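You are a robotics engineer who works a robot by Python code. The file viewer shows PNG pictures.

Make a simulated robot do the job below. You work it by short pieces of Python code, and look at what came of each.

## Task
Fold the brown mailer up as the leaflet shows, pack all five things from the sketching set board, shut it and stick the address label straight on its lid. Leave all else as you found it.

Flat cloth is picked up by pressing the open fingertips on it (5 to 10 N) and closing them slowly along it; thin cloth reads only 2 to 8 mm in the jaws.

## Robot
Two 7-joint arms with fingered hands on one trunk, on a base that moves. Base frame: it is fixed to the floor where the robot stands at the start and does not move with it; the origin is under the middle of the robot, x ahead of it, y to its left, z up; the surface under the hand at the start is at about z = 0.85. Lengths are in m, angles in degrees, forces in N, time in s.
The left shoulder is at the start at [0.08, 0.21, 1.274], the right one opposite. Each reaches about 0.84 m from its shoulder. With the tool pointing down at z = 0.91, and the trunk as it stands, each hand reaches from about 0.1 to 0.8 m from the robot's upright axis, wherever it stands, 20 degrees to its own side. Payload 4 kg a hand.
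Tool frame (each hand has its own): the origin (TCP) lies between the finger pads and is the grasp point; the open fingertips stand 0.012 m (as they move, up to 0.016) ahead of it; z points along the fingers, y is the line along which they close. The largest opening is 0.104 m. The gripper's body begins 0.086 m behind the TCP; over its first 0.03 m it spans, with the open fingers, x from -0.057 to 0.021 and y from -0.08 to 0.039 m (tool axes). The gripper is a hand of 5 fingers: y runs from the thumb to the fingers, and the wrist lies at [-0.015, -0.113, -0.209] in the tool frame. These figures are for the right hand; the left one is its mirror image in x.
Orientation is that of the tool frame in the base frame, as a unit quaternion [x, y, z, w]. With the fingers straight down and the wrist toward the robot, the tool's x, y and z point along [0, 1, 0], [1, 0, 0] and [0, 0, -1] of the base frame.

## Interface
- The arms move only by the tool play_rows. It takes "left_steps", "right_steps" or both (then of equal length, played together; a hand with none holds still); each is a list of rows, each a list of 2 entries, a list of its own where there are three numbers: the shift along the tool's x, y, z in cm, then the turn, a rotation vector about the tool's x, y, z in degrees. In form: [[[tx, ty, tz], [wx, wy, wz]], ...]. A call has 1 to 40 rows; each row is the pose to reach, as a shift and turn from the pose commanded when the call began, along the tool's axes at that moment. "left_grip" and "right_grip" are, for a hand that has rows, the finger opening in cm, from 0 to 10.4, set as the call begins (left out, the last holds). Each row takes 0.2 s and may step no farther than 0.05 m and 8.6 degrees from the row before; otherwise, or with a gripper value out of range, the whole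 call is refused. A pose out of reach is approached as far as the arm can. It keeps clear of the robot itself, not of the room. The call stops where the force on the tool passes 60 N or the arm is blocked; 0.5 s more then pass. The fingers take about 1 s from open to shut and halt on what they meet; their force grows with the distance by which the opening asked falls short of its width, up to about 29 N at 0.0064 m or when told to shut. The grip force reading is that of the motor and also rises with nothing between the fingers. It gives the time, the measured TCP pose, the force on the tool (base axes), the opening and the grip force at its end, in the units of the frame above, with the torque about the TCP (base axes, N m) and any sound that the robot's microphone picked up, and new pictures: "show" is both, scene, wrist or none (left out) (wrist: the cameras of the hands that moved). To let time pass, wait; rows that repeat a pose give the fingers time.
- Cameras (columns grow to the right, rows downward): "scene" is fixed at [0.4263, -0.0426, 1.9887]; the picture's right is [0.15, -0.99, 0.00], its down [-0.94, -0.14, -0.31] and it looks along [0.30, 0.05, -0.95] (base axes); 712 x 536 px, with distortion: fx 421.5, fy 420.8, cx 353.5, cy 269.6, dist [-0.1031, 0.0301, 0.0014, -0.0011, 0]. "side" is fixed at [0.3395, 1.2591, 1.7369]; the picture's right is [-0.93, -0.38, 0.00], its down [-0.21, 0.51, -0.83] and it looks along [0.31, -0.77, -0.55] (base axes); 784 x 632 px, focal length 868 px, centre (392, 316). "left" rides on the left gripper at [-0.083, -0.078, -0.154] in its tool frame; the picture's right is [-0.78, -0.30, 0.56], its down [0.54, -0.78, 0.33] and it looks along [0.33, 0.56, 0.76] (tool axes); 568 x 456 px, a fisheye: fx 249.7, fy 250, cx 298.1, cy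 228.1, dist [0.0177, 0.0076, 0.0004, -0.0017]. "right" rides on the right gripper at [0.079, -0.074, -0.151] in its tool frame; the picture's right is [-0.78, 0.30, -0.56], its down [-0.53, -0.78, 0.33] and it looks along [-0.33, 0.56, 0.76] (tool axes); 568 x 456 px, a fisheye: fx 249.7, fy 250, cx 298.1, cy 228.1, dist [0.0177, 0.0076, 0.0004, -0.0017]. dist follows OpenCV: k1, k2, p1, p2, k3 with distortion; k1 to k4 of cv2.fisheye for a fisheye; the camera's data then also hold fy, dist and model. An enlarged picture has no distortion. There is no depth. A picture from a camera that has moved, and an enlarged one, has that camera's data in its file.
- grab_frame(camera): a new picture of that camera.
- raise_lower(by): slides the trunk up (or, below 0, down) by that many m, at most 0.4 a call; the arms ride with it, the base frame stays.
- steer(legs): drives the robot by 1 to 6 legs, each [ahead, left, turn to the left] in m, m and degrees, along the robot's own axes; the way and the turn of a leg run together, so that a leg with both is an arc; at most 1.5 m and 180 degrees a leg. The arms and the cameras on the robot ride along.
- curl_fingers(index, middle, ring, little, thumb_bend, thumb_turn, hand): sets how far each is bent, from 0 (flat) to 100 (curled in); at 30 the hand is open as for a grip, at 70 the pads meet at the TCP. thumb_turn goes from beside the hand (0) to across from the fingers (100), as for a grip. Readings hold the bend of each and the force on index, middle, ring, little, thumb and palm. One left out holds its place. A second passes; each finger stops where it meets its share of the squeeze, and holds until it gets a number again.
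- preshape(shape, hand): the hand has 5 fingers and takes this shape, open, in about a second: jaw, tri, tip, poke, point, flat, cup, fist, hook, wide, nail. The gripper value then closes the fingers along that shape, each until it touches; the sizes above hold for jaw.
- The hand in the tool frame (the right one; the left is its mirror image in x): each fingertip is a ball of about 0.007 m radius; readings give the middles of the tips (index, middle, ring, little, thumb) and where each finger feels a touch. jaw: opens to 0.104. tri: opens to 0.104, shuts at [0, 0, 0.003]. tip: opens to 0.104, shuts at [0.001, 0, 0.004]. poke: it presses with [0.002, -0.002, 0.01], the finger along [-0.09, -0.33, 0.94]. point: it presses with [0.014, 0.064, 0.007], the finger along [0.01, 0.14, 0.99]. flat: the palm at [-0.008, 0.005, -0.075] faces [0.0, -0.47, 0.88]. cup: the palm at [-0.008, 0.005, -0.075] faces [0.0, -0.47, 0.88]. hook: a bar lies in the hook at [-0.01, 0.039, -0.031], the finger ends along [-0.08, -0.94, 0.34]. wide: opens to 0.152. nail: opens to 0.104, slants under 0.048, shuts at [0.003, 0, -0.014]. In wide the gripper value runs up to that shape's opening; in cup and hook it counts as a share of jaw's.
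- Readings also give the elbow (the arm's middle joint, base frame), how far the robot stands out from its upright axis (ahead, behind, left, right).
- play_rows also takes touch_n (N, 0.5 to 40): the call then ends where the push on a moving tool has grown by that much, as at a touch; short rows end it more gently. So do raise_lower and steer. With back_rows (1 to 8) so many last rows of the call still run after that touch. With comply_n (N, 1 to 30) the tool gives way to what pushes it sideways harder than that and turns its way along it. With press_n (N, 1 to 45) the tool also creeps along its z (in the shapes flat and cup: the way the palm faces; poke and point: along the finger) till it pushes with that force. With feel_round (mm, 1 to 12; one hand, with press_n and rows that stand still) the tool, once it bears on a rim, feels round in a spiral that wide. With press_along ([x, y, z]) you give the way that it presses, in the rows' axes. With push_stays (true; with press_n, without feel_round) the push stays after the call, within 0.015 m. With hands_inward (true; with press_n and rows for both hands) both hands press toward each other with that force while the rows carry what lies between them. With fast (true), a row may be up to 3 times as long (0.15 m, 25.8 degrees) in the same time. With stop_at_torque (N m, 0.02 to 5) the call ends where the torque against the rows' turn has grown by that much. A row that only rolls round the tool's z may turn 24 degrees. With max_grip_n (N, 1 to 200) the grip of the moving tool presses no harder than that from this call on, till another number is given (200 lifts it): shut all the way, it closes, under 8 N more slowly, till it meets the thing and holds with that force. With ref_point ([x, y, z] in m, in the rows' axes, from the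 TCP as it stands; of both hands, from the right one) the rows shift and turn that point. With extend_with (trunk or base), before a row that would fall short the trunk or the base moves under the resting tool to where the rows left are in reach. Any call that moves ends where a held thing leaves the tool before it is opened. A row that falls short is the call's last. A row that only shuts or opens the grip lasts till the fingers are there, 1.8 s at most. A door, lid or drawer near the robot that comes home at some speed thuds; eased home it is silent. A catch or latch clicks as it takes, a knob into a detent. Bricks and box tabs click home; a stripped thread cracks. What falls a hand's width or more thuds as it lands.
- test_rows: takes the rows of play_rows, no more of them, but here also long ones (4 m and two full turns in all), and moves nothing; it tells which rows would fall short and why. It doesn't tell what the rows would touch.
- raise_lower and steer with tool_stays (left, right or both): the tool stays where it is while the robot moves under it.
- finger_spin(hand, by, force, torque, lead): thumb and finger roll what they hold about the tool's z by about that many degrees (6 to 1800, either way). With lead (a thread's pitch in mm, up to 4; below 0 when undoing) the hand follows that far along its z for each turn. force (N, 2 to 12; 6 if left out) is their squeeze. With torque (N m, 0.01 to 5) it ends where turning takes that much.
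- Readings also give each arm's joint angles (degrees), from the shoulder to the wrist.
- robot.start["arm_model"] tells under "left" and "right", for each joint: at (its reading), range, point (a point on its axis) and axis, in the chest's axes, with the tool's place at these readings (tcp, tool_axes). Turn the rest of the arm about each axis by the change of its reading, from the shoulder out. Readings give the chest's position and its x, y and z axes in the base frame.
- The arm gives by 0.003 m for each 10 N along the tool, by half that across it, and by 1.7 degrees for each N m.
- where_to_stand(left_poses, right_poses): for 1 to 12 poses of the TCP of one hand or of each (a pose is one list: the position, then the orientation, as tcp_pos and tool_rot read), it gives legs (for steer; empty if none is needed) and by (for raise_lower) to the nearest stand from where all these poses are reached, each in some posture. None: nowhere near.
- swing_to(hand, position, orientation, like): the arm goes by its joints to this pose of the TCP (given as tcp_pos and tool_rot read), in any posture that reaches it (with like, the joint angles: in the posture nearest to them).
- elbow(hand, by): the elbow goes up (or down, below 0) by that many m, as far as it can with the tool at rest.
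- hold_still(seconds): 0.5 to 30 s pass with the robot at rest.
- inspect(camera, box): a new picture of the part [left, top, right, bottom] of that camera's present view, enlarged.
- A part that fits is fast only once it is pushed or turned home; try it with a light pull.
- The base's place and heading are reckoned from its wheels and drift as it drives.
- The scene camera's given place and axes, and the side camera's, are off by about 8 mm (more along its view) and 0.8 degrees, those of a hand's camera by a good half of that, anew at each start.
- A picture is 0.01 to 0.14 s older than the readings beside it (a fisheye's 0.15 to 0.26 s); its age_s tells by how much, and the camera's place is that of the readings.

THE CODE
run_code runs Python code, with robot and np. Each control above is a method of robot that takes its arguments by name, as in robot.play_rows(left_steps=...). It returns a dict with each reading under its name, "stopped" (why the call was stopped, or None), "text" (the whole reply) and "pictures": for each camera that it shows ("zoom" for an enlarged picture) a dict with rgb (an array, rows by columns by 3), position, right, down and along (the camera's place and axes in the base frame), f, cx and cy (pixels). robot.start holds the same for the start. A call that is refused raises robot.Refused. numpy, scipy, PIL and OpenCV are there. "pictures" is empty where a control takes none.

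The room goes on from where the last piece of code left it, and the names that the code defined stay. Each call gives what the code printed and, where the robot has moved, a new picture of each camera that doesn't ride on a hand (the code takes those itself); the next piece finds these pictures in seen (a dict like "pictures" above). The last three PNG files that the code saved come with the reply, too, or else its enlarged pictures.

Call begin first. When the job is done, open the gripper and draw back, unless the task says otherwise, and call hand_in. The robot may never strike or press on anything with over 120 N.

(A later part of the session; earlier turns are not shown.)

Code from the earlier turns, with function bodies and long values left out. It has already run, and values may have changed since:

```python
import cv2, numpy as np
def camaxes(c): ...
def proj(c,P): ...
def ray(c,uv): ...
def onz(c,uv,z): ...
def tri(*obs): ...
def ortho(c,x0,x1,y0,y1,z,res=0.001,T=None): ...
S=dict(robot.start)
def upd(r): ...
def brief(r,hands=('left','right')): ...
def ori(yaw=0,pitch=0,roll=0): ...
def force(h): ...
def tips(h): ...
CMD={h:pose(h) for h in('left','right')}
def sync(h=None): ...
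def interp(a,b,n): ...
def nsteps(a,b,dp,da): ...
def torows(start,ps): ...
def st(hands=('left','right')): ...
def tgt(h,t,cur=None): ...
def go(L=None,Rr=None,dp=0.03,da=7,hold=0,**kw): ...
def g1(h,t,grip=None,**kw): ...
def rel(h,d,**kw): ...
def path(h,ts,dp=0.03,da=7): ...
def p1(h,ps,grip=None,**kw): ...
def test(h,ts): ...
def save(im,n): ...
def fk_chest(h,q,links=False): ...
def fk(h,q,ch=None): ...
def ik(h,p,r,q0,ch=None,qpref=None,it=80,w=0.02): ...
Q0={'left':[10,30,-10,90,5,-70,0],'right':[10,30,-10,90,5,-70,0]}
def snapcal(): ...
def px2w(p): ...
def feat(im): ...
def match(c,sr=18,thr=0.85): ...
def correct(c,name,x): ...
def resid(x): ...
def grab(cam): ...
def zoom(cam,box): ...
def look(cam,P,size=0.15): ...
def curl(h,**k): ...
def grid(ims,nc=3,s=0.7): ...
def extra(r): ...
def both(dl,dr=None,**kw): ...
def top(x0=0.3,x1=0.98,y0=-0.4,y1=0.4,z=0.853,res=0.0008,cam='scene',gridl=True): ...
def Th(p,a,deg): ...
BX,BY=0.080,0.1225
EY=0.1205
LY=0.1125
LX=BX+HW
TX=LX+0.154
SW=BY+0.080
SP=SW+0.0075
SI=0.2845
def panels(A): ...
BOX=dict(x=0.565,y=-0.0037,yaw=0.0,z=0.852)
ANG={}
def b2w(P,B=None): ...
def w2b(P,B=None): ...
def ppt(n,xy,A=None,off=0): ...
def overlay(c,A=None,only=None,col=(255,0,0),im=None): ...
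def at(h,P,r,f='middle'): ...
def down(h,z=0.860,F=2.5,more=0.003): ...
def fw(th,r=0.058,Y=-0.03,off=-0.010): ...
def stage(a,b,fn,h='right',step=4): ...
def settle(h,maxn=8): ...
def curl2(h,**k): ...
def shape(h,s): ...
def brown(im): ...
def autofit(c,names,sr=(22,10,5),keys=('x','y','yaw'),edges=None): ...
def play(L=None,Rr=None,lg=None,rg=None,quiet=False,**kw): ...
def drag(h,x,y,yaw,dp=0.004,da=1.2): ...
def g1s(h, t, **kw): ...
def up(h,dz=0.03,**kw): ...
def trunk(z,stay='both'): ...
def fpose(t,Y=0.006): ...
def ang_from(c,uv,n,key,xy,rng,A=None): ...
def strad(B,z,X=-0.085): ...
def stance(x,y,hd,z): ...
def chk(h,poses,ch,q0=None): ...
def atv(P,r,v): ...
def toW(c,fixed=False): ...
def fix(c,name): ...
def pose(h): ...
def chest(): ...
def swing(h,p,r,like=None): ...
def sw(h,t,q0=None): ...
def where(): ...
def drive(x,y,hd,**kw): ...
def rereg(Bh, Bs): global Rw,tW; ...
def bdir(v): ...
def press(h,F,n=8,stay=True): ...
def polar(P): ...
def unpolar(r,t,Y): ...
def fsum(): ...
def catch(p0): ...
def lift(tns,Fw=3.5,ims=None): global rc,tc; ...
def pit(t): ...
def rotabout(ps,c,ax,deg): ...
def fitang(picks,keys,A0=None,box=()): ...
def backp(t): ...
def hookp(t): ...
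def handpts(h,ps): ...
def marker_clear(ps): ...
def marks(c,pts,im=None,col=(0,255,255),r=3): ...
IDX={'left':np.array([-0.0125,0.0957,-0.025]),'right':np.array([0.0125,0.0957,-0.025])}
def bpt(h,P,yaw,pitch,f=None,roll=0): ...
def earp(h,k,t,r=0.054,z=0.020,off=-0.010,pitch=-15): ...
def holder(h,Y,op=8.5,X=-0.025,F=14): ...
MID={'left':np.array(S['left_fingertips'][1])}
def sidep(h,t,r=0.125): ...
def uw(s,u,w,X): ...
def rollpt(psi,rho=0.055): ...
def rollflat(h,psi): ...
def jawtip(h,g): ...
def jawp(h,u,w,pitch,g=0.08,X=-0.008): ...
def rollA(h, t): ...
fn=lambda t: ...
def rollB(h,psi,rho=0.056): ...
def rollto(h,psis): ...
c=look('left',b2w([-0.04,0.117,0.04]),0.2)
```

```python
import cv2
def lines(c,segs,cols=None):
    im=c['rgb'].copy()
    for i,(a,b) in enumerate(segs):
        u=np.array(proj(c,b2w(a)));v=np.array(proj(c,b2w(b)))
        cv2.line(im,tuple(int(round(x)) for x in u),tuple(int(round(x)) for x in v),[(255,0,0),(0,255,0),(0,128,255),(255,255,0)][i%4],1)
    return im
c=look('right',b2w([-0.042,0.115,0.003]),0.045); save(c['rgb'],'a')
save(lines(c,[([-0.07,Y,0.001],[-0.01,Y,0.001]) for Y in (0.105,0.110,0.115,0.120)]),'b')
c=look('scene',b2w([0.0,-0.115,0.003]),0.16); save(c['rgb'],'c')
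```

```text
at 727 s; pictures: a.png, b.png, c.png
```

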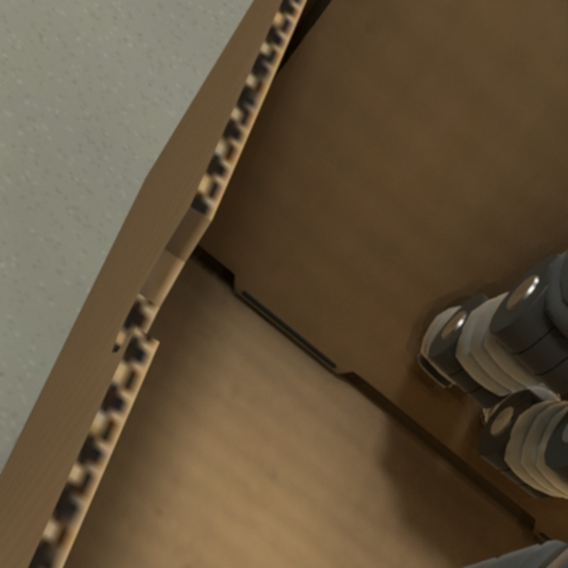

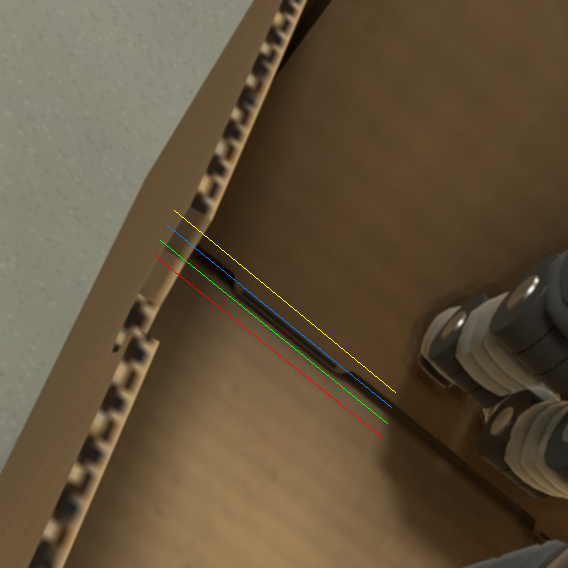

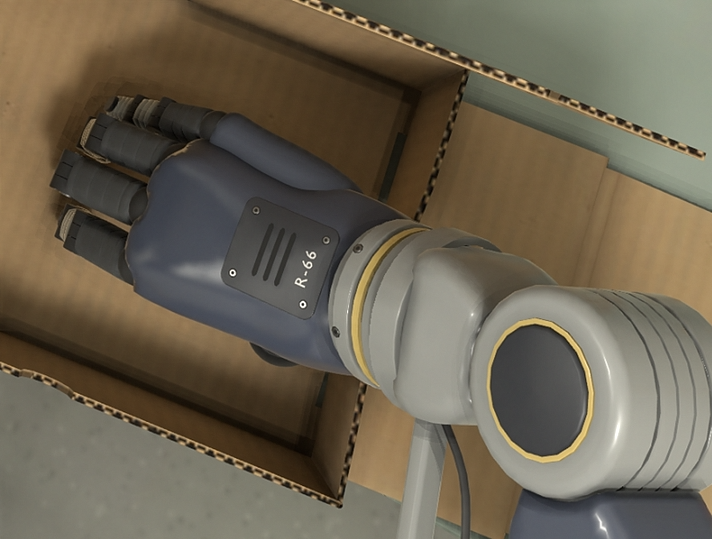

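```python
p,r=CMD['left']
t=(p+bdir([0,0.002,-0.008]),r)
r1=g1('left',t,dp=0.002,hold=1,touch_n=8)
print(w2b(tips('left')))
r1=g1('left',CMD['left'],grip=0.0,hold=8,max_grip_n=20)
print(r1['text'])
print(w2b(tips('left')))
c=look('right',b2w([-0.042,0.115,0.003]),0.045); save(c['rgb'],'a')
c=look('right',b2w([-0.075,0.118,0.08]),0.045); save(c['rgb'],'b')
c=look('left',b2w([-0.075,0.118,0.08]),0.045); save(c['rgb'],'c')
```

```text
  left p [0.4397 0.1278 0.879 ] ypr [-82.1 -14.3  -0.2] err [ 0.9 -2.6  1. ] F [-0.8 -0.2  0.5] w 0.0209 ff [0.9, 0.0, 0.1, 0.0, 0.1, 0.0] j [39.1, 49.0, -87.3, 79.8, 65.0, -68.6, -44.4]
[[-0.0157  0.1065  0.0203]
 [ 0.0019  0.1054  0.02  ]
 [ 0.0186  0.1055  0.0231]
 [ 0.0337  0.1034  0.0351]
 [-0.0098  0.1366  0.0289]]
  left p [0.4388 0.1276 0.8765] ypr [-82.3 -14.2  -0.1] err [-0.1 -2.8 -1.5] F [-0.4  0.7 -0.4] w 0.0074 ff [7.8, 6.5, 1.6, 0.4, 16.4, 0.1] j [39.4, 48.9, -87.4, 79.9, 65.1, -68.5, -44.7]
time_s: 731.3
left_tcp_pos: [0.4564, -0.0222, 0.8765]
left_tool_rot: [0.988, -0.098, 0.011, -0.123]
left_ft_force: [-0.2, 0.8, -0.4]
left_mean force: [-0.1, -0.49, -0.01]
left_ft_torque: [-0.12, 0.03, -0.1]
left_grip_width: 0.0074
left_finger_force: 20.1
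left_shape: jaw
left_bend: [68.0, 66.0, 67.0, 70.0, 69.0, 100.0]
left_finger forces: [7.8, 6.5, 1.6, 0.4, 16.4, 0.1]
left_fingertips: [[-0.0062, 0.0115, 0.0035], [0.0112, 0.0117, 0.0042], [0.0278, 0.012, 0.0007], [0.042, 0.0094, -0.0122], [0.0, -0.0085, 0.002]]
left_touch: [[-0.006, 0.0069, 0.0038], [0.0105, 0.0064, 0.0042], [0.0284, 0.0072, 0.0007], [0.0417, 0.0042, -0.0107], [0.0002, -0.0031, 0.0006]]
left_joint angles: [39.4, 48.9, -87.4, 79.9, 65.1, -68.5, -44.7]
left_elbow: [0.3476, 0.3012, 1.124]
right_tcp_pos: [0.4091, -0.1828, 0.8634]
right_tool_rot: [0.127, 0.992, 0.006, 0.002]
right_ft_force: [0.3, -0.7, 14.4]
right_mean force: [-0.18, -0.96, 14.26]
right_still pressing with: 14
right_ft_torque: [-0.06, -0.02, 0.0]
right_grip_width: 0.0817
right_finger_force: 0.3
right_shape: wide
right_bend: [38.0, 39.0, 37.0, 37.0, 38.0, 98.0]
right_finger forces: [0.1, 7.0, 0.0, 0.0, 7.3, 0.1]
right_fingertips: [[0.0062, 0.0486, 0.0046], [-0.0121, 0.0475, 0.0031], [-0.0266, 0.0499, -0.0003], [-0.0427, 0.05, -0.0161], [-0.0009, -0.0506, 0.0031]]
right_touch: [-, [-0.0092, 0.0477, 0.0115], -, -, [0.003, -0.057, 0.0098]]
right_joint angles: [34.3, 37.2, -67.2, 69.2, 70.3, -74.0, -75.4]
right_elbow: [0.0955, -0.3429, 1.0749]
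left joints allow a turn about the tool's z of: [130.0, -150.0]
trunk travel left (down, up): [-0.693, 0.147]
robot x, y, heading: [0.0009, 0.0313, -18.9]
stands out: [0.528, 0.27, 0.445, 0.399]
chest position: [0.0005, 0.0308, 1.3181]
chest axes: [[0.9458, -0.3248, -0.0014], [0.3248, 0.9458, -0.0002], [0.0014, -0.0003, 1.0]]
[[-0.0165  0.1097  0.0183]
 [ 0.0009  0.1097  0.0175]
 [ 0.0175  0.1086  0.0208]
 [ 0.0317  0.1079  0.0339]
 [-0.0103  0.1287  0.0246]]
at 731 s; pictures: scene, side, a.png, b.png, c.png
```

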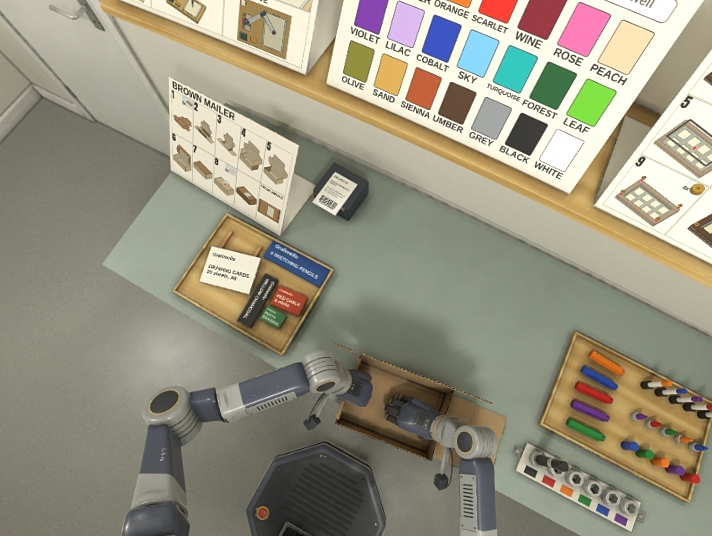

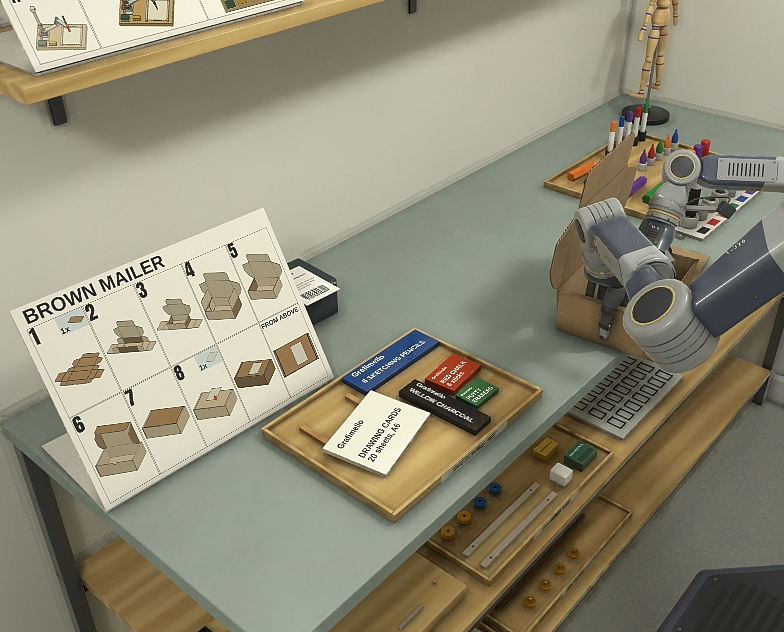

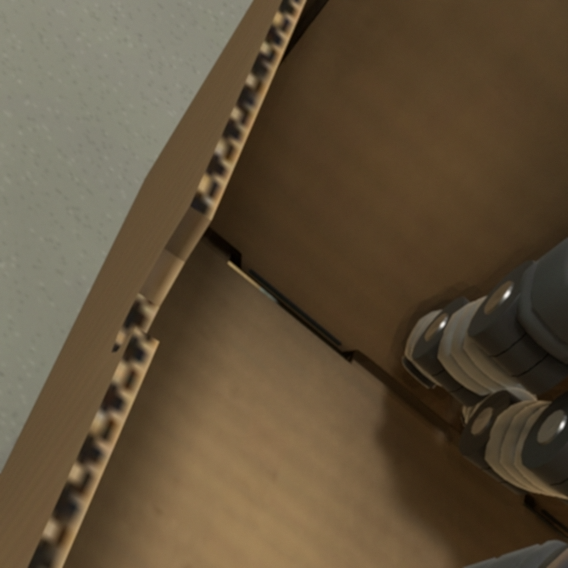

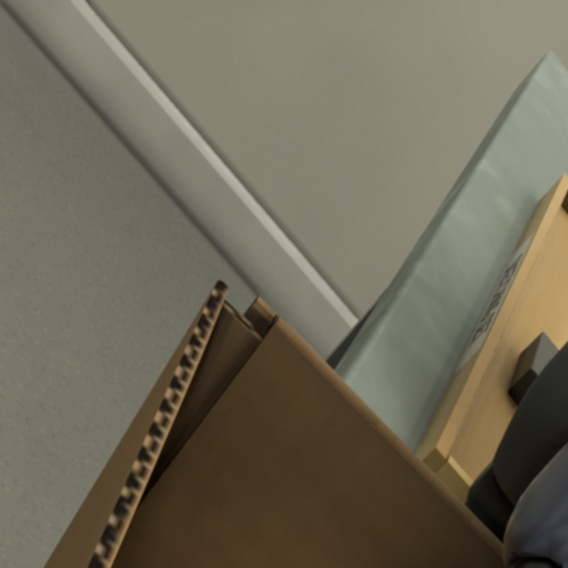

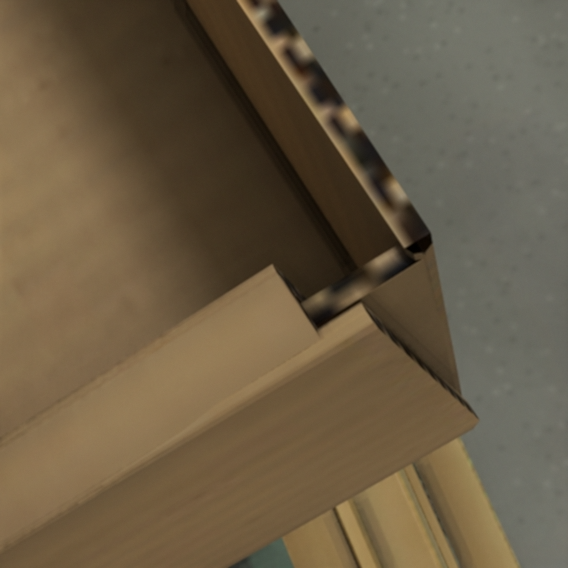

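```python
cr=look('right',b2w([-0.075,0.118,0.08]),0.045); cl=look('left',b2w([-0.075,0.118,0.08]),0.045)
for n,a,b in (('inner top',(277,318),(273,265)),('outer top',(258,297),(362,303)),('front top',(221,283),(430,238))):
    P=tri((cr,a),(cl,b)); print(n,P, w2b(P if isinstance(P,np.ndarray) else P[0]))
cs=look('side',b2w([0.078,0.12,0.08]),0.06); save(cs['rgb'],'a')
cs2=look('scene',b2w([0.07,0.12,0.07]),0.06); save(cs2['rgb'],'b')
cs3=look('scene',b2w([-0.07,0.12,0.07]),0.06); save(cs3['rgb'],'c')
```

```text
inner top (array([0.3744, 0.1158, 0.9351]), [np.float64(0.0008826893509202109), np.float64(0.0008826893509203463)]) [-0.0757  0.1169  0.0831]
outer top (array([0.3696, 0.1212, 0.933 ]), [np.float64(0.0009840386829875433), np.float64(0.000984038682987436)]) [-0.0797  0.1229  0.081 ]
front top (array([0.3631, 0.1182, 0.9311]), [np.float64(0.0011550406818659033), np.float64(0.0011550406818657676)]) [-0.0865  0.1208  0.0791]
at 731 s; pictures: a.png, b.png, c.png
```

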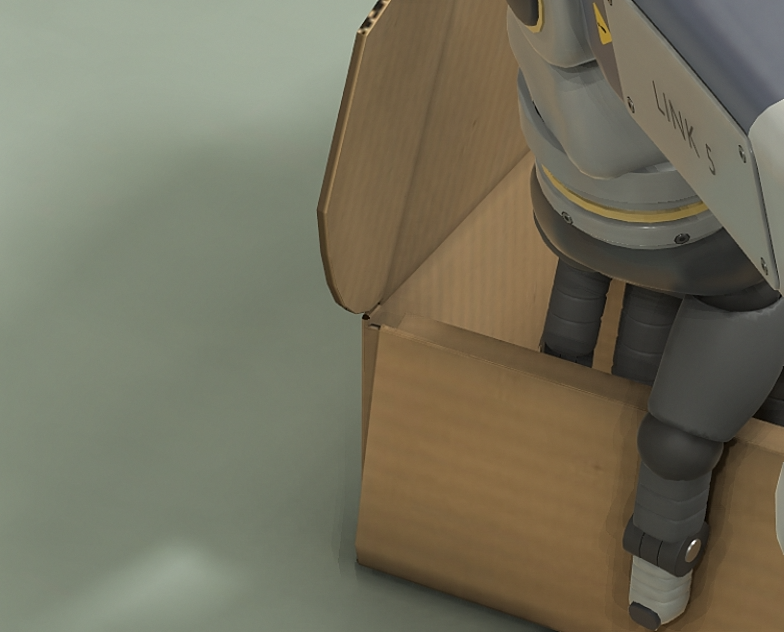

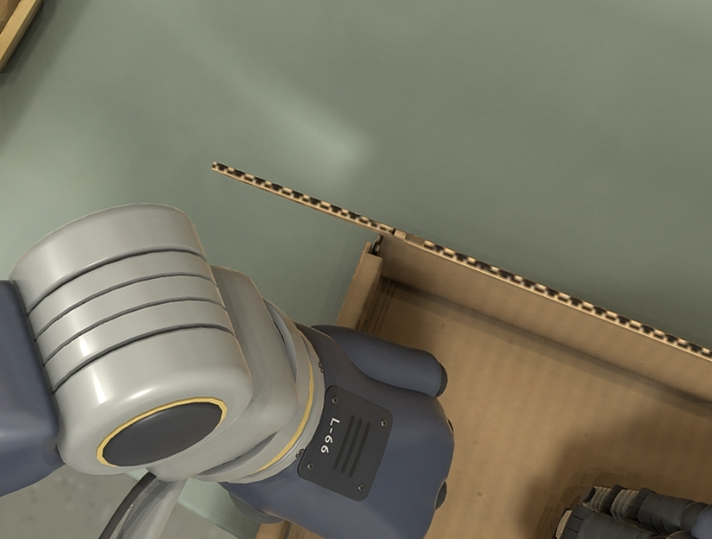

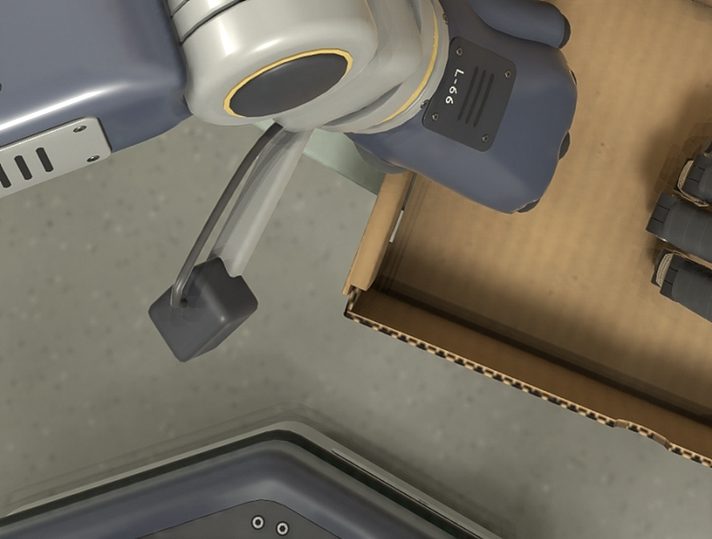

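```python
print(IDX,MID)
g1s('left',CMD['left'],grip=2.0,hold=5,quiet=True)
p,r=CMD['left']
g1s('left',(p+bdir([0.02,0.0,0.002]),r),dp=0.004,hold=1)
g1s('left',CMD['left'],grip=0.0,hold=8,max_grip_n=7)
print(w2b(tips('left')))
```

```text
{'left': array([-0.0125,  0.0957, -0.025 ]), 'right': array([ 0.0125,  0.0957, -0.025 ])} {'left': array([ 0.011 ,  0.0973, -0.0105])}
  left p [0.4588 0.1297 0.8814] ypr [-82.2 -14.3  -0.1] err [ 0.1 -3.3  1.4] F [-0.7 -0.9  0.4] w 0.0209 ff [0.7, 0.1, 0.1, 0.0, 0.0, 0.1] j [36.2, 50.6, -84.7, 75.4, 67.1, -68.6, -46.9]
  left p [0.4589 0.1324 0.8791] ypr [-82.2 -14.3  -0.1] err [ 0.2 -0.6 -0.9] F [1.1 2.7 0.3] w 0.0133 ff [0.6, 0.5, 0.8, 0.0, 4.4, 0.1] j [36.3, 50.5, -84.8, 75.4, 67.0, -68.6, -47.0]
[[0.0044 0.1098 0.0212]
 [0.0218 0.1087 0.0209]
 [0.0371 0.1091 0.0235]
 [0.0521 0.1059 0.0348]
 [0.0106 0.13   0.0276]]
at 738 s; pictures: scene, side
```

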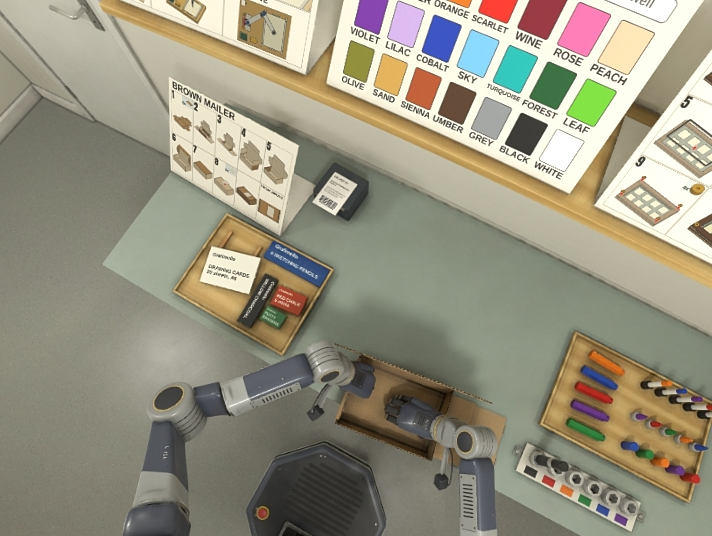

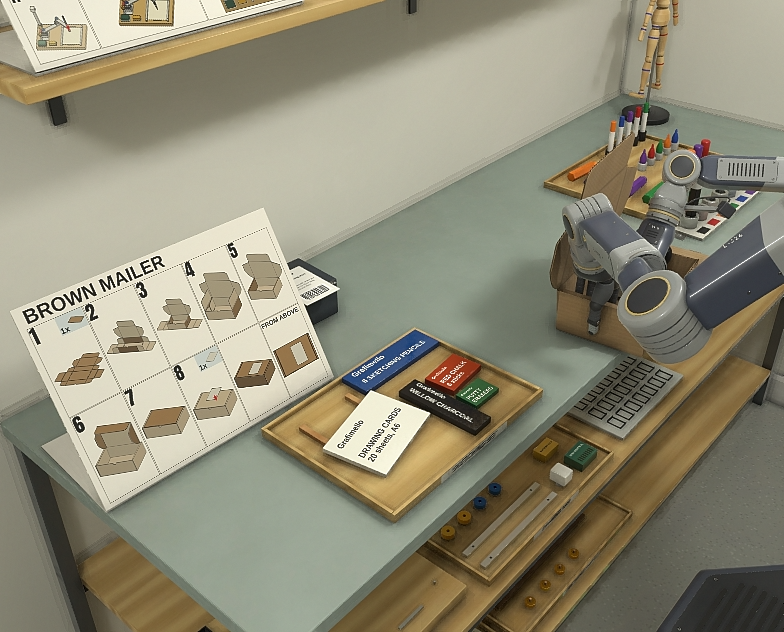

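```python
up('right',0.02,dp=0.004); up('right',0.10)
shape('right','point'); print(S['right_fingertips'])
PT={'right':np.array(S['right_fingertips'][0],float)}
rP=ori(BOX['yaw']+35,8)
t0=at('right',b2w([-0.075,0.07,0.14]),rP,PT['right']); t1=at('right',b2w([-0.047,0.1175,0.105]),rP,PT['right'])
print(chk('right',[t0,t1],None,S['right_joint angles']))
g1('right',t0); g1('right',t1,dp=0.012,touch_n=4)
print(w2b(tips('right')))
c=look('scene',b2w([-0.03,0.1,0.08]),0.3); save(c['rgb'],'a')
c=look('left',b2w([-0.045,0.118,0.08]),0.15); save(c['rgb'],'b')
```

```text
!! resync right [-0.5 -0.8 -7. ] 0.5
right [29.0, 100.0, 100.0, 100.0, 99.0, 87.0] [[0.0139, 0.0635, 0.0004], [-0.0086, -0.0072, -0.0572], [-0.0244, -0.0093, -0.063], [-0.0374, -0.0089, -0.0668], [0.0181, 0.0312, -0.0273]]
[[0.0139, 0.0635, 0.0004], [-0.0086, -0.0072, -0.0572], [-0.0244, -0.0093, -0.063], [-0.0374, -0.0089, -0.0668], [0.0181, 0.0312, -0.0273]]
[(np.float64(0.0), np.float64(24.0), array([ 48., -19., -63., 123.,   7., -76., -34.]), array([-0.02, -0.11,  1.04])), (np.float64(0.0), np.float64(36.0), array([ 51., -11., -78., 111.,   4., -66., -20.]), array([ 0.02, -0.15,  1.03]))]
  right p [0.3441 0.0173 0.9829] ypr [42.5  8.1 -0. ] err [-0.4  0.7 -0.7] F [ 0.1 -0.1 -1.2] w 0.0 ff [0.0, 0.0, 0.1, 0.0, 0.0, 0.0] j [54.0, -25.2, -65.3, 123.8, 5.2, -76.2, -40.7]
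  right p [0.3666 0.0682 0.9472] ypr [42.5  8.1 -0. ] err [ 0.7  0.8 -1.4] F [-0.4  0.4  0.7] w 0.0 ff [0.0, 0.0, 0.0, 0.0, 0.0, 0.0] j [59.5, -24.5, -76.8, 111.7, 0.3, -66.2, -35.2]
[[-0.0461  0.1181  0.1038]
 [-0.0974  0.055   0.1508]
 [-0.0907  0.0404  0.1563]
 [-0.0834  0.0296  0.1601]
 [-0.0779  0.101   0.1266]]
at 750 s; pictures: scene, side, a.png, b.png
```

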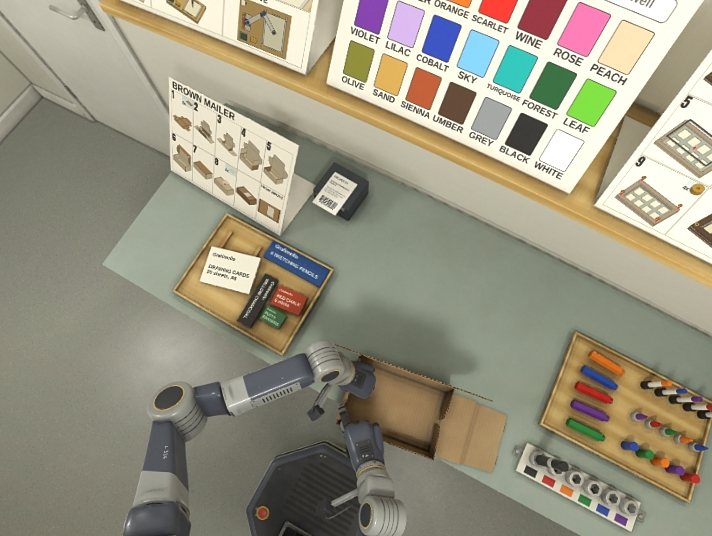

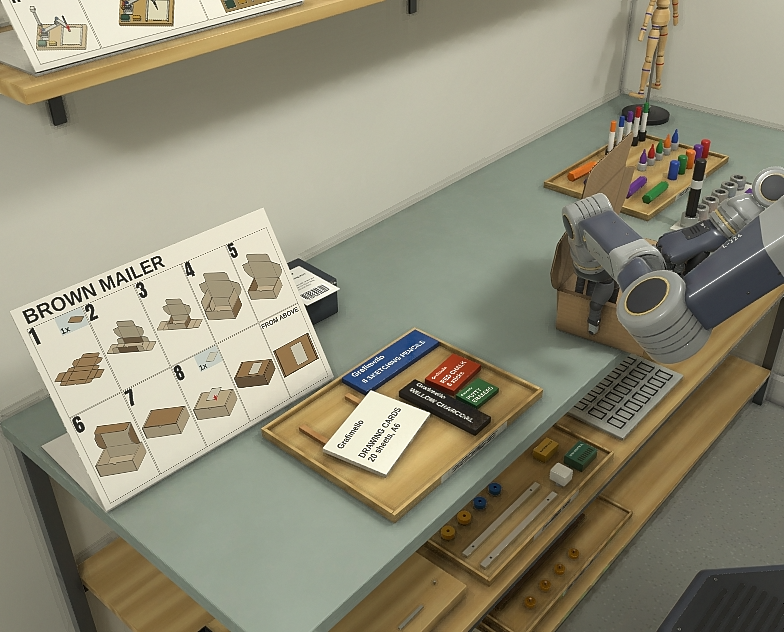

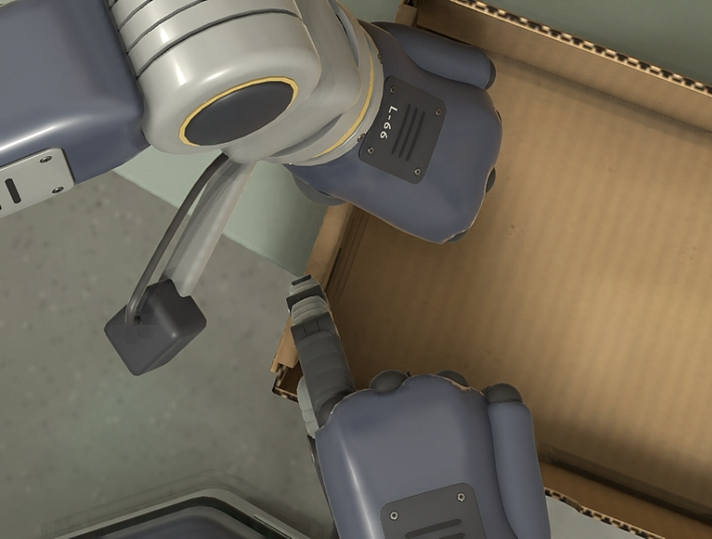

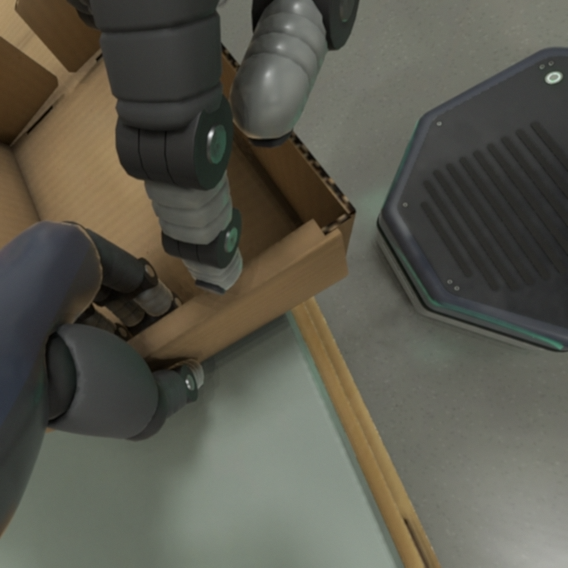

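```python
print(w2b(tips('left'))[[0,1,4]], force('left'))
t1=at('right',b2w([-0.038,0.114,0.097]),rP,PT['right'])
g1('right',t1,dp=0.005,hold=1,quiet=True)
r=rel('right',[0,0,-0.012],dp=0.002,touch_n=3)
print(w2b(tips('right'))[0])
for F in (6,10):
    r=press('right',F,n=8,stay=False); print(w2b(tips('right'))[0], force('left'))
    print([l for l in r['text'].split('\n') if not l.startswith(('left_','right_'))])
c=look('scene',b2w([-0.03,0.1,0.08]),0.2); save(c['rgb'],'a')
c=look('left',b2w([-0.06,0.118,0.08]),0.08); save(c['rgb'],'b')
c=look('right',b2w([-0.03,0.118,0.04]),0.2); save(c['rgb'],'c')
```

```text
[[0.0032 0.1076 0.0214]
 [0.02   0.106  0.0198]
 [0.0087 0.1286 0.0286]] [ 0.5379 -0.0263  0.4   ]
  right p [0.3762 0.0649 0.928 ] ypr [42.6  8.4  0.2] err [ 0.9 -0.2 -0.6] F [-0.3 -1.   1.6] w 0.0 ff [2.2, 0.0, 0.0, 0.0, 0.0, 0.0] j [60.2, -22.7, -75.8, 108.0, 3.1, -63.1, -36.5]
[-0.0371  0.1136  0.0849]
  right p [0.3754 0.0637 0.9277] ypr [42.4  9.   0. ] err [0. 0. 0.] F [-1.1 -1.8  5.6] w 0.0 ff [5.7, 0.0, 0.1, 0.0, 0.1, 0.1] j [59.0, -22.7, -74.1, 107.9, 4.0, -62.1, -37.0]
[-0.038   0.1123  0.0853] [-0.0977  0.2837 -1.    ]
['time_s: 755.3', "right joints allow a turn about the tool's z of: [0.0, -60.0]", 'trunk travel left (down, up): [-0.693, 0.147]', 'robot x, y, heading: [0.0009, 0.0313, -18.9]', 'stands out: [0.539, 0.27, 0.439, 0.298]', 'chest position: [0.0001, 0.0308, 1.3177]', 'chest axes: [[0.9458, -0.3249, -0.0014], [0.3249, 0.9458, -0.0003], [0.0014, -0.0002, 1.0]]']
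  right p [0.376  0.0636 0.9271] ypr [42.2  9.6  0.2] err [0. 0. 0.] F [-1.6 -3.1 10.2] w 0.0 ff [10.7, 0.0, 0.0, 0.1, 0.1, 0.1] j [58.1, -22.8, -72.9, 107.7, 4.9, -61.0, -37.5]
[-0.0374  0.1119  0.0854] [0.0201 1.1703 0.4   ]
['time_s: 757.1', "right joints allow a turn about the tool's z of: [0.0, -60.0]", 'trunk travel left (down, up): [-0.693, 0.147]', 'robot x, y, heading: [0.0009, 0.0313, -18.9]', 'stands out: [0.539, 0.27, 0.439, 0.299]', 'chest position: [-0.0003, 0.0309, 1.3178]', 'chest axes: [[0.9458, -0.3248, -0.0011], [0.3248, 0.9458, -0.0002], [0.0011, -0.0001, 1.0]]']
at 757 s; pictures: scene, side, a.png, b.png, c.png
```

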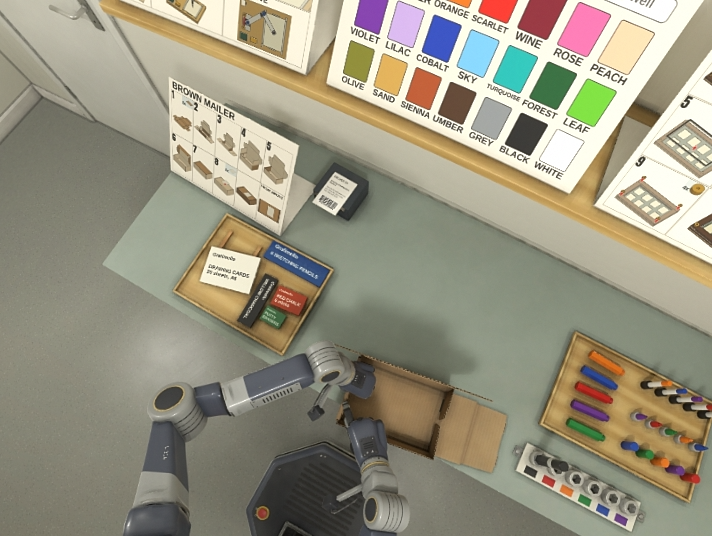

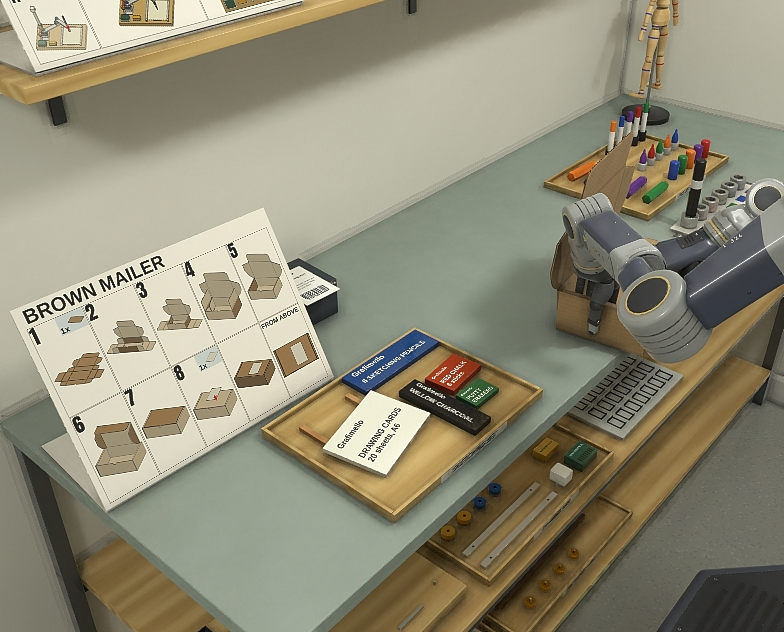

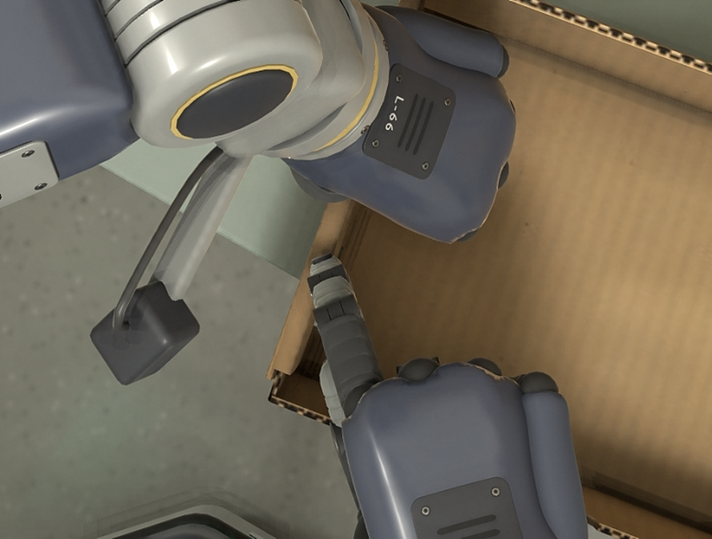

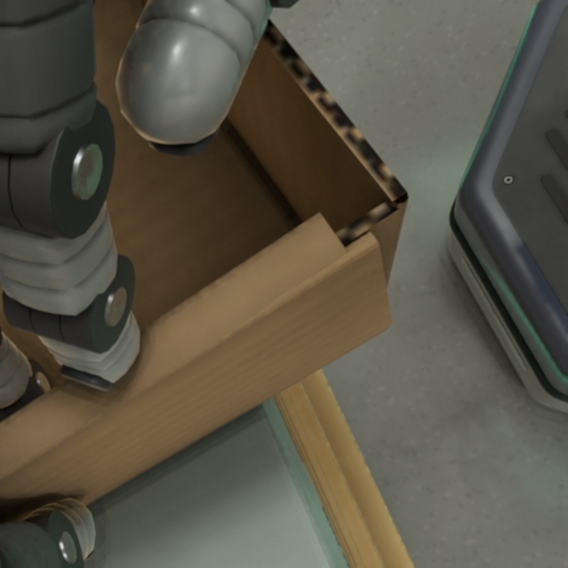

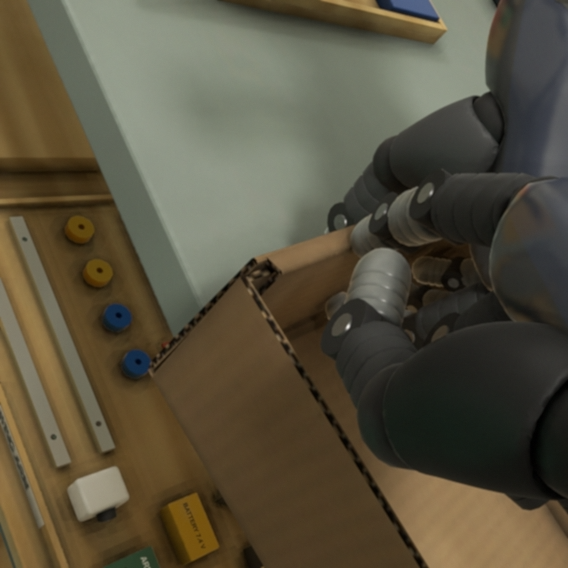

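```python
def oth(r): return [l for l in r['text'].split('\n') if not l.startswith(('left_','right_','time_s','trunk t','robot x','stands','chest','left joints','right joints'))]
r=press('right',14,n=6,stay=True); print(oth(r), w2b(tips('right'))[0])
r=g1s('left',CMD['left'],grip=0.0,hold=10,max_grip_n=25); print(oth(r)); print(w2b(tips('left'))); st(('right',))
c=look('scene',b2w([-0.03,0.1,0.08]),0.12); save(c['rgb'],'a')
c=look('left',b2w([-0.06,0.118,0.08]),0.08); save(c['rgb'],'b')
c=look('right',b2w([-0.07,0.118,0.06]),0.08); save(c['rgb'],'c')
```

```text
right p [0.3778 0.066  0.9244] ypr [42.4 10.1  0.2] err [0. 0. 0.] F [-3.8 -4.  14.8] w 0.0 ff [14.1, 0.1, 0.0, 0.0, 0.1, 0.0] j [57.2, -22.7, -71.8, 107.3, 5.8, -60.1, -38.2]
[] [-0.0355  0.1142  0.0832]
  >> heard: click, click
  left p [0.4579 0.1301 0.8797] ypr [-82.4 -14.2  -0.3] err [-0.8 -3.  -0.3] F [2.4 2.7 0.7] w 0.0108 ff [9.4, 4.5, 3.1, 0.0, 19.1, 0.0] j [36.2, 50.5, -84.7, 75.1, 67.2, -68.5, -47.3]
['heard: click, click']
[[0.0025 0.1078 0.0222]
 [0.0195 0.1082 0.021 ]
 [0.0366 0.1084 0.0248]
 [0.0508 0.1036 0.0354]
 [0.0089 0.1272 0.0282]]
  right p [0.378  0.0656 0.9249] ypr [42.3 10.3  0.3] err [ 0.2 -0.3  0.5] F [-1.8 -3.3 14.7] w 0.0 ff [16.0, 0.0, 0.0, 0.0, 0.0, 0.0] j [57.1, -22.7, -71.7, 107.4, 5.8, -60.0, -38.2]
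at 761 s; pictures: scene, side, a.png, b.png, c.png
```

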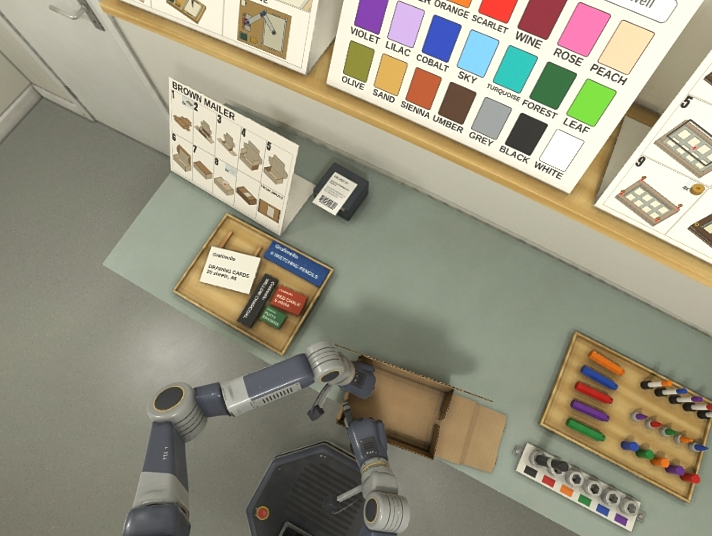

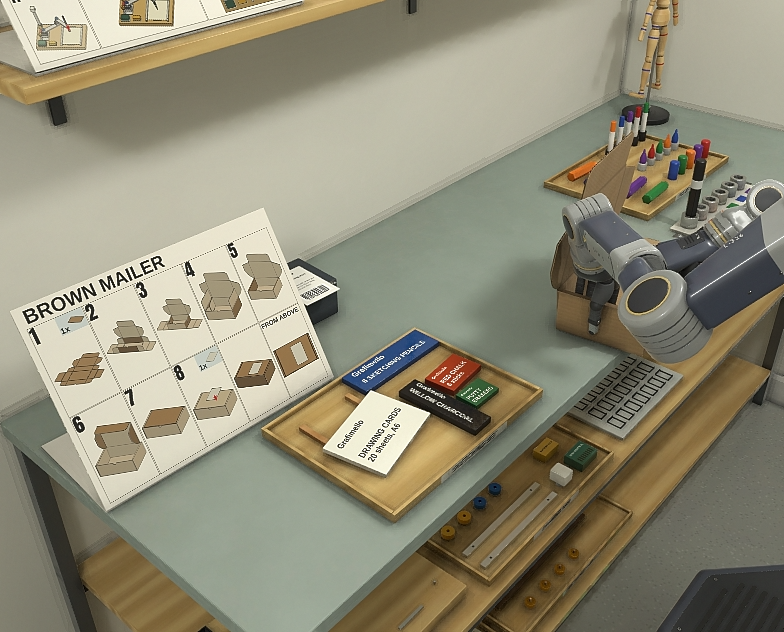

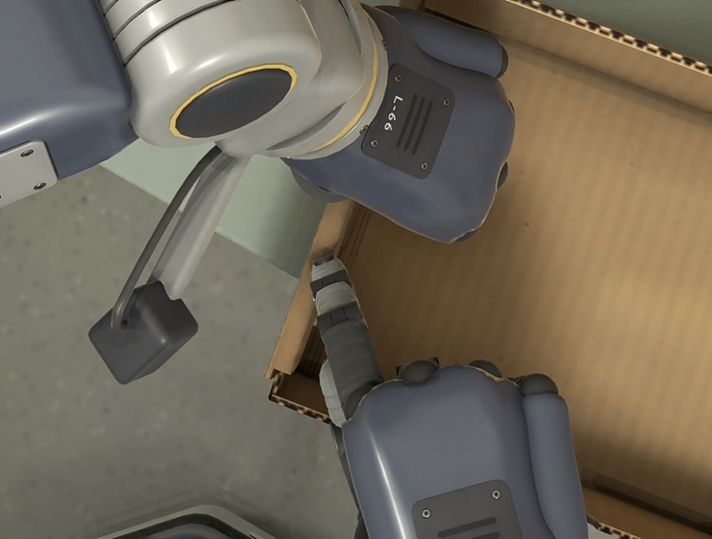

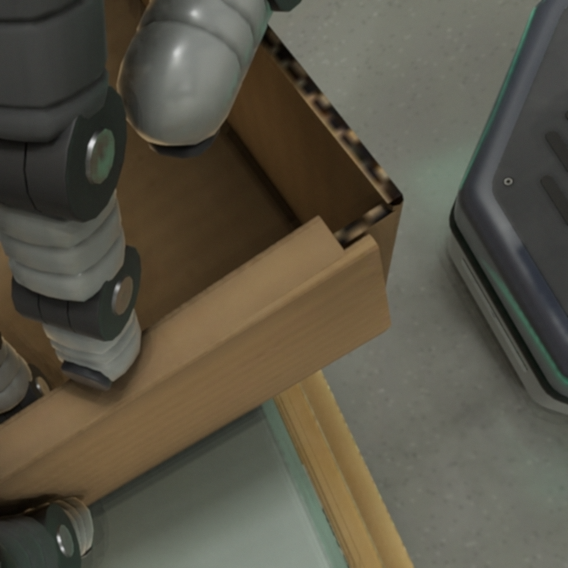

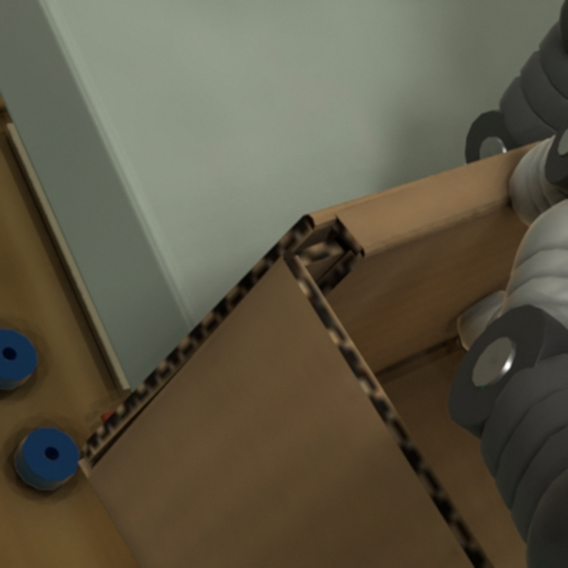

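```python
up('right',0.012,dp=0.003); up('right',0.04)
g1('right',(b2w([-0.08,-0.08,0.17]),ori(BOX['yaw']+60,8)))
r=g1s('left',CMD['left'],grip=3.5,hold=8); print(oth(r))
c=look('right',b2w([-0.02,0.118,0.03]),0.2); save(c['rgb'],'a')
c=look('scene',b2w([0,-0.05,0.04]),0.5); save(overlay(c,dict(ANG,sL=90,pL=90,iL=90)),'b')
```

```text
!! resync right [-1.7 -1.9 -7.2] 1.8
  >> right hand out of reach, approached as far as the arm can: row 5 (row 5: joint 1 at its end (1 is at the shoulder); short by 0.028 m and 4.0 degrees)
  !! resync right [ -7.6  51.1 -18.3] 8.6
  right p [ 0.3888 -0.0288  1.0037] ypr [59.1  8.   0. ] err [0. 0. 0.] F [ 0.1 -0.4  0.7] w 0.0962 ff [0.0, 0.0, 0.0, 0.1, 0.0, 0.0] j [106.3, -37.0, -90.1, 115.3, 7.1, -104.8, -76.4]
  left p [0.4582 0.1309 0.8789] ypr [-82.1 -14.4  -0.1] err [-0.4 -2.1 -1.1] F [ 0.1  0.1 -0.4] w 0.0353 ff [0.0, 0.1, 0.1, 0.0, 0.0, 0.0] j [36.3, 50.5, -84.9, 75.7, 66.9, -68.6, -46.7]
[]
at 769 s; pictures: scene, side, a.png, b.png
```

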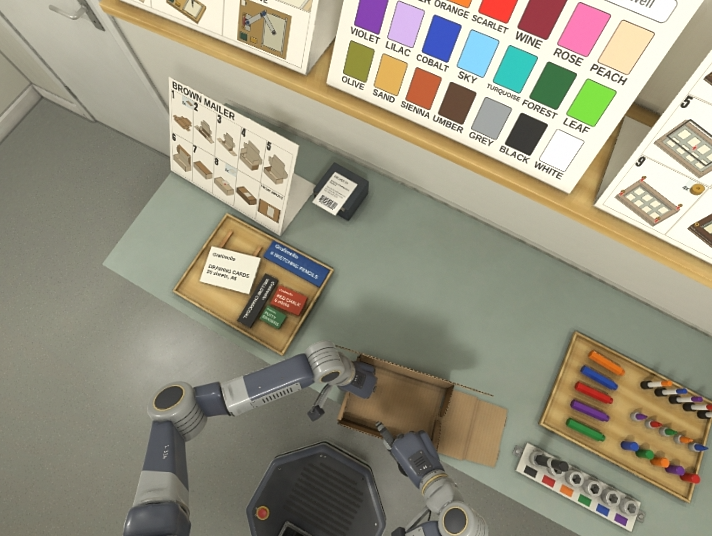

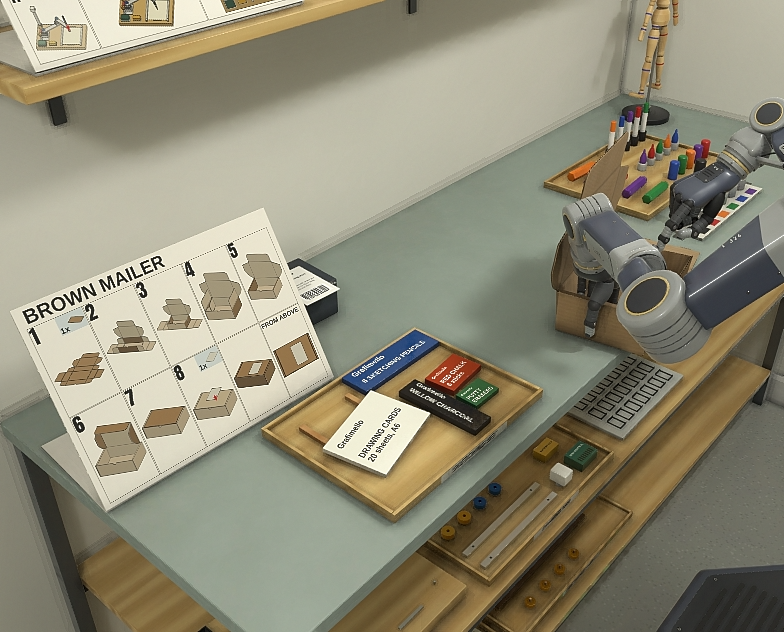

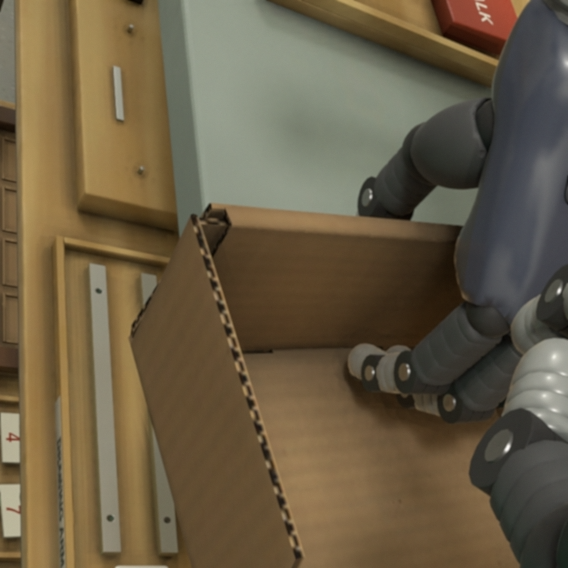

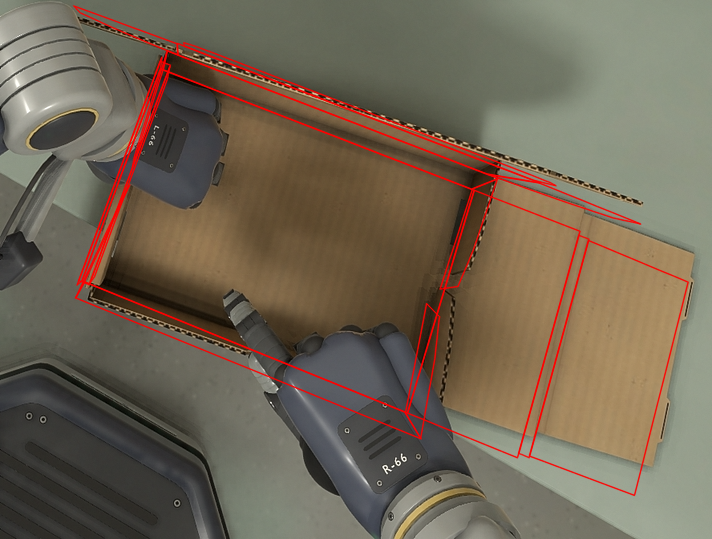

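```python
ANG.update(sL=90,pL=90,iL=90,f=88,b=88,efL=90,ebL=90)
up('right',0.05)
sw('right',(np.array([0.36,-0.2,1.08]),ori(30,15)))
BOX['yaw']=10.5; BOX['x']+=0.004; BOX['y']-=0.003
c=look('scene',b2w([0,-0.08,0.02]),0.5); autofit(c,['iR','sR']); save(overlay(c,ANG),'b')
print(Q0)
```

```text
>> right hand out of reach, approached as far as the arm can: row 1 (row 1: joint 1 at its end (1 is at the shoulder); short by 0.009 m and 0.0 degrees)
  !! resync right [  0.6  -0.8 -48.9] 0.3
ik [  51.    6.  -15.  132.   49. -103.  -38.] 0.0 elbow [ 0.0695 -0.1906  1.0179]
  right p [ 0.3611 -0.201   1.0803] ypr [30.3 15.   0.2] err [ 1.1 -1.   0.3] F [-0.4 -1.2 -0.9] w 0.0962 ff [0.0, 0.0, 0.0, 0.0, 0.0, 0.0] j [99.3, 12.4, -67.1, 132.5, 54.6, -95.7, -32.5]
fit {'x': 0.4709, 'y': 0.0062, 'yaw': 10.877, 'z': 0.852} n 72 / 74 med 0.639020898504352
{'left': [10, 30, -10, 90, 5, -70, 0], 'right': [10, 30, -10, 90, 5, -70, 0]}
at 773 s; pictures: scene, side, b.png
```

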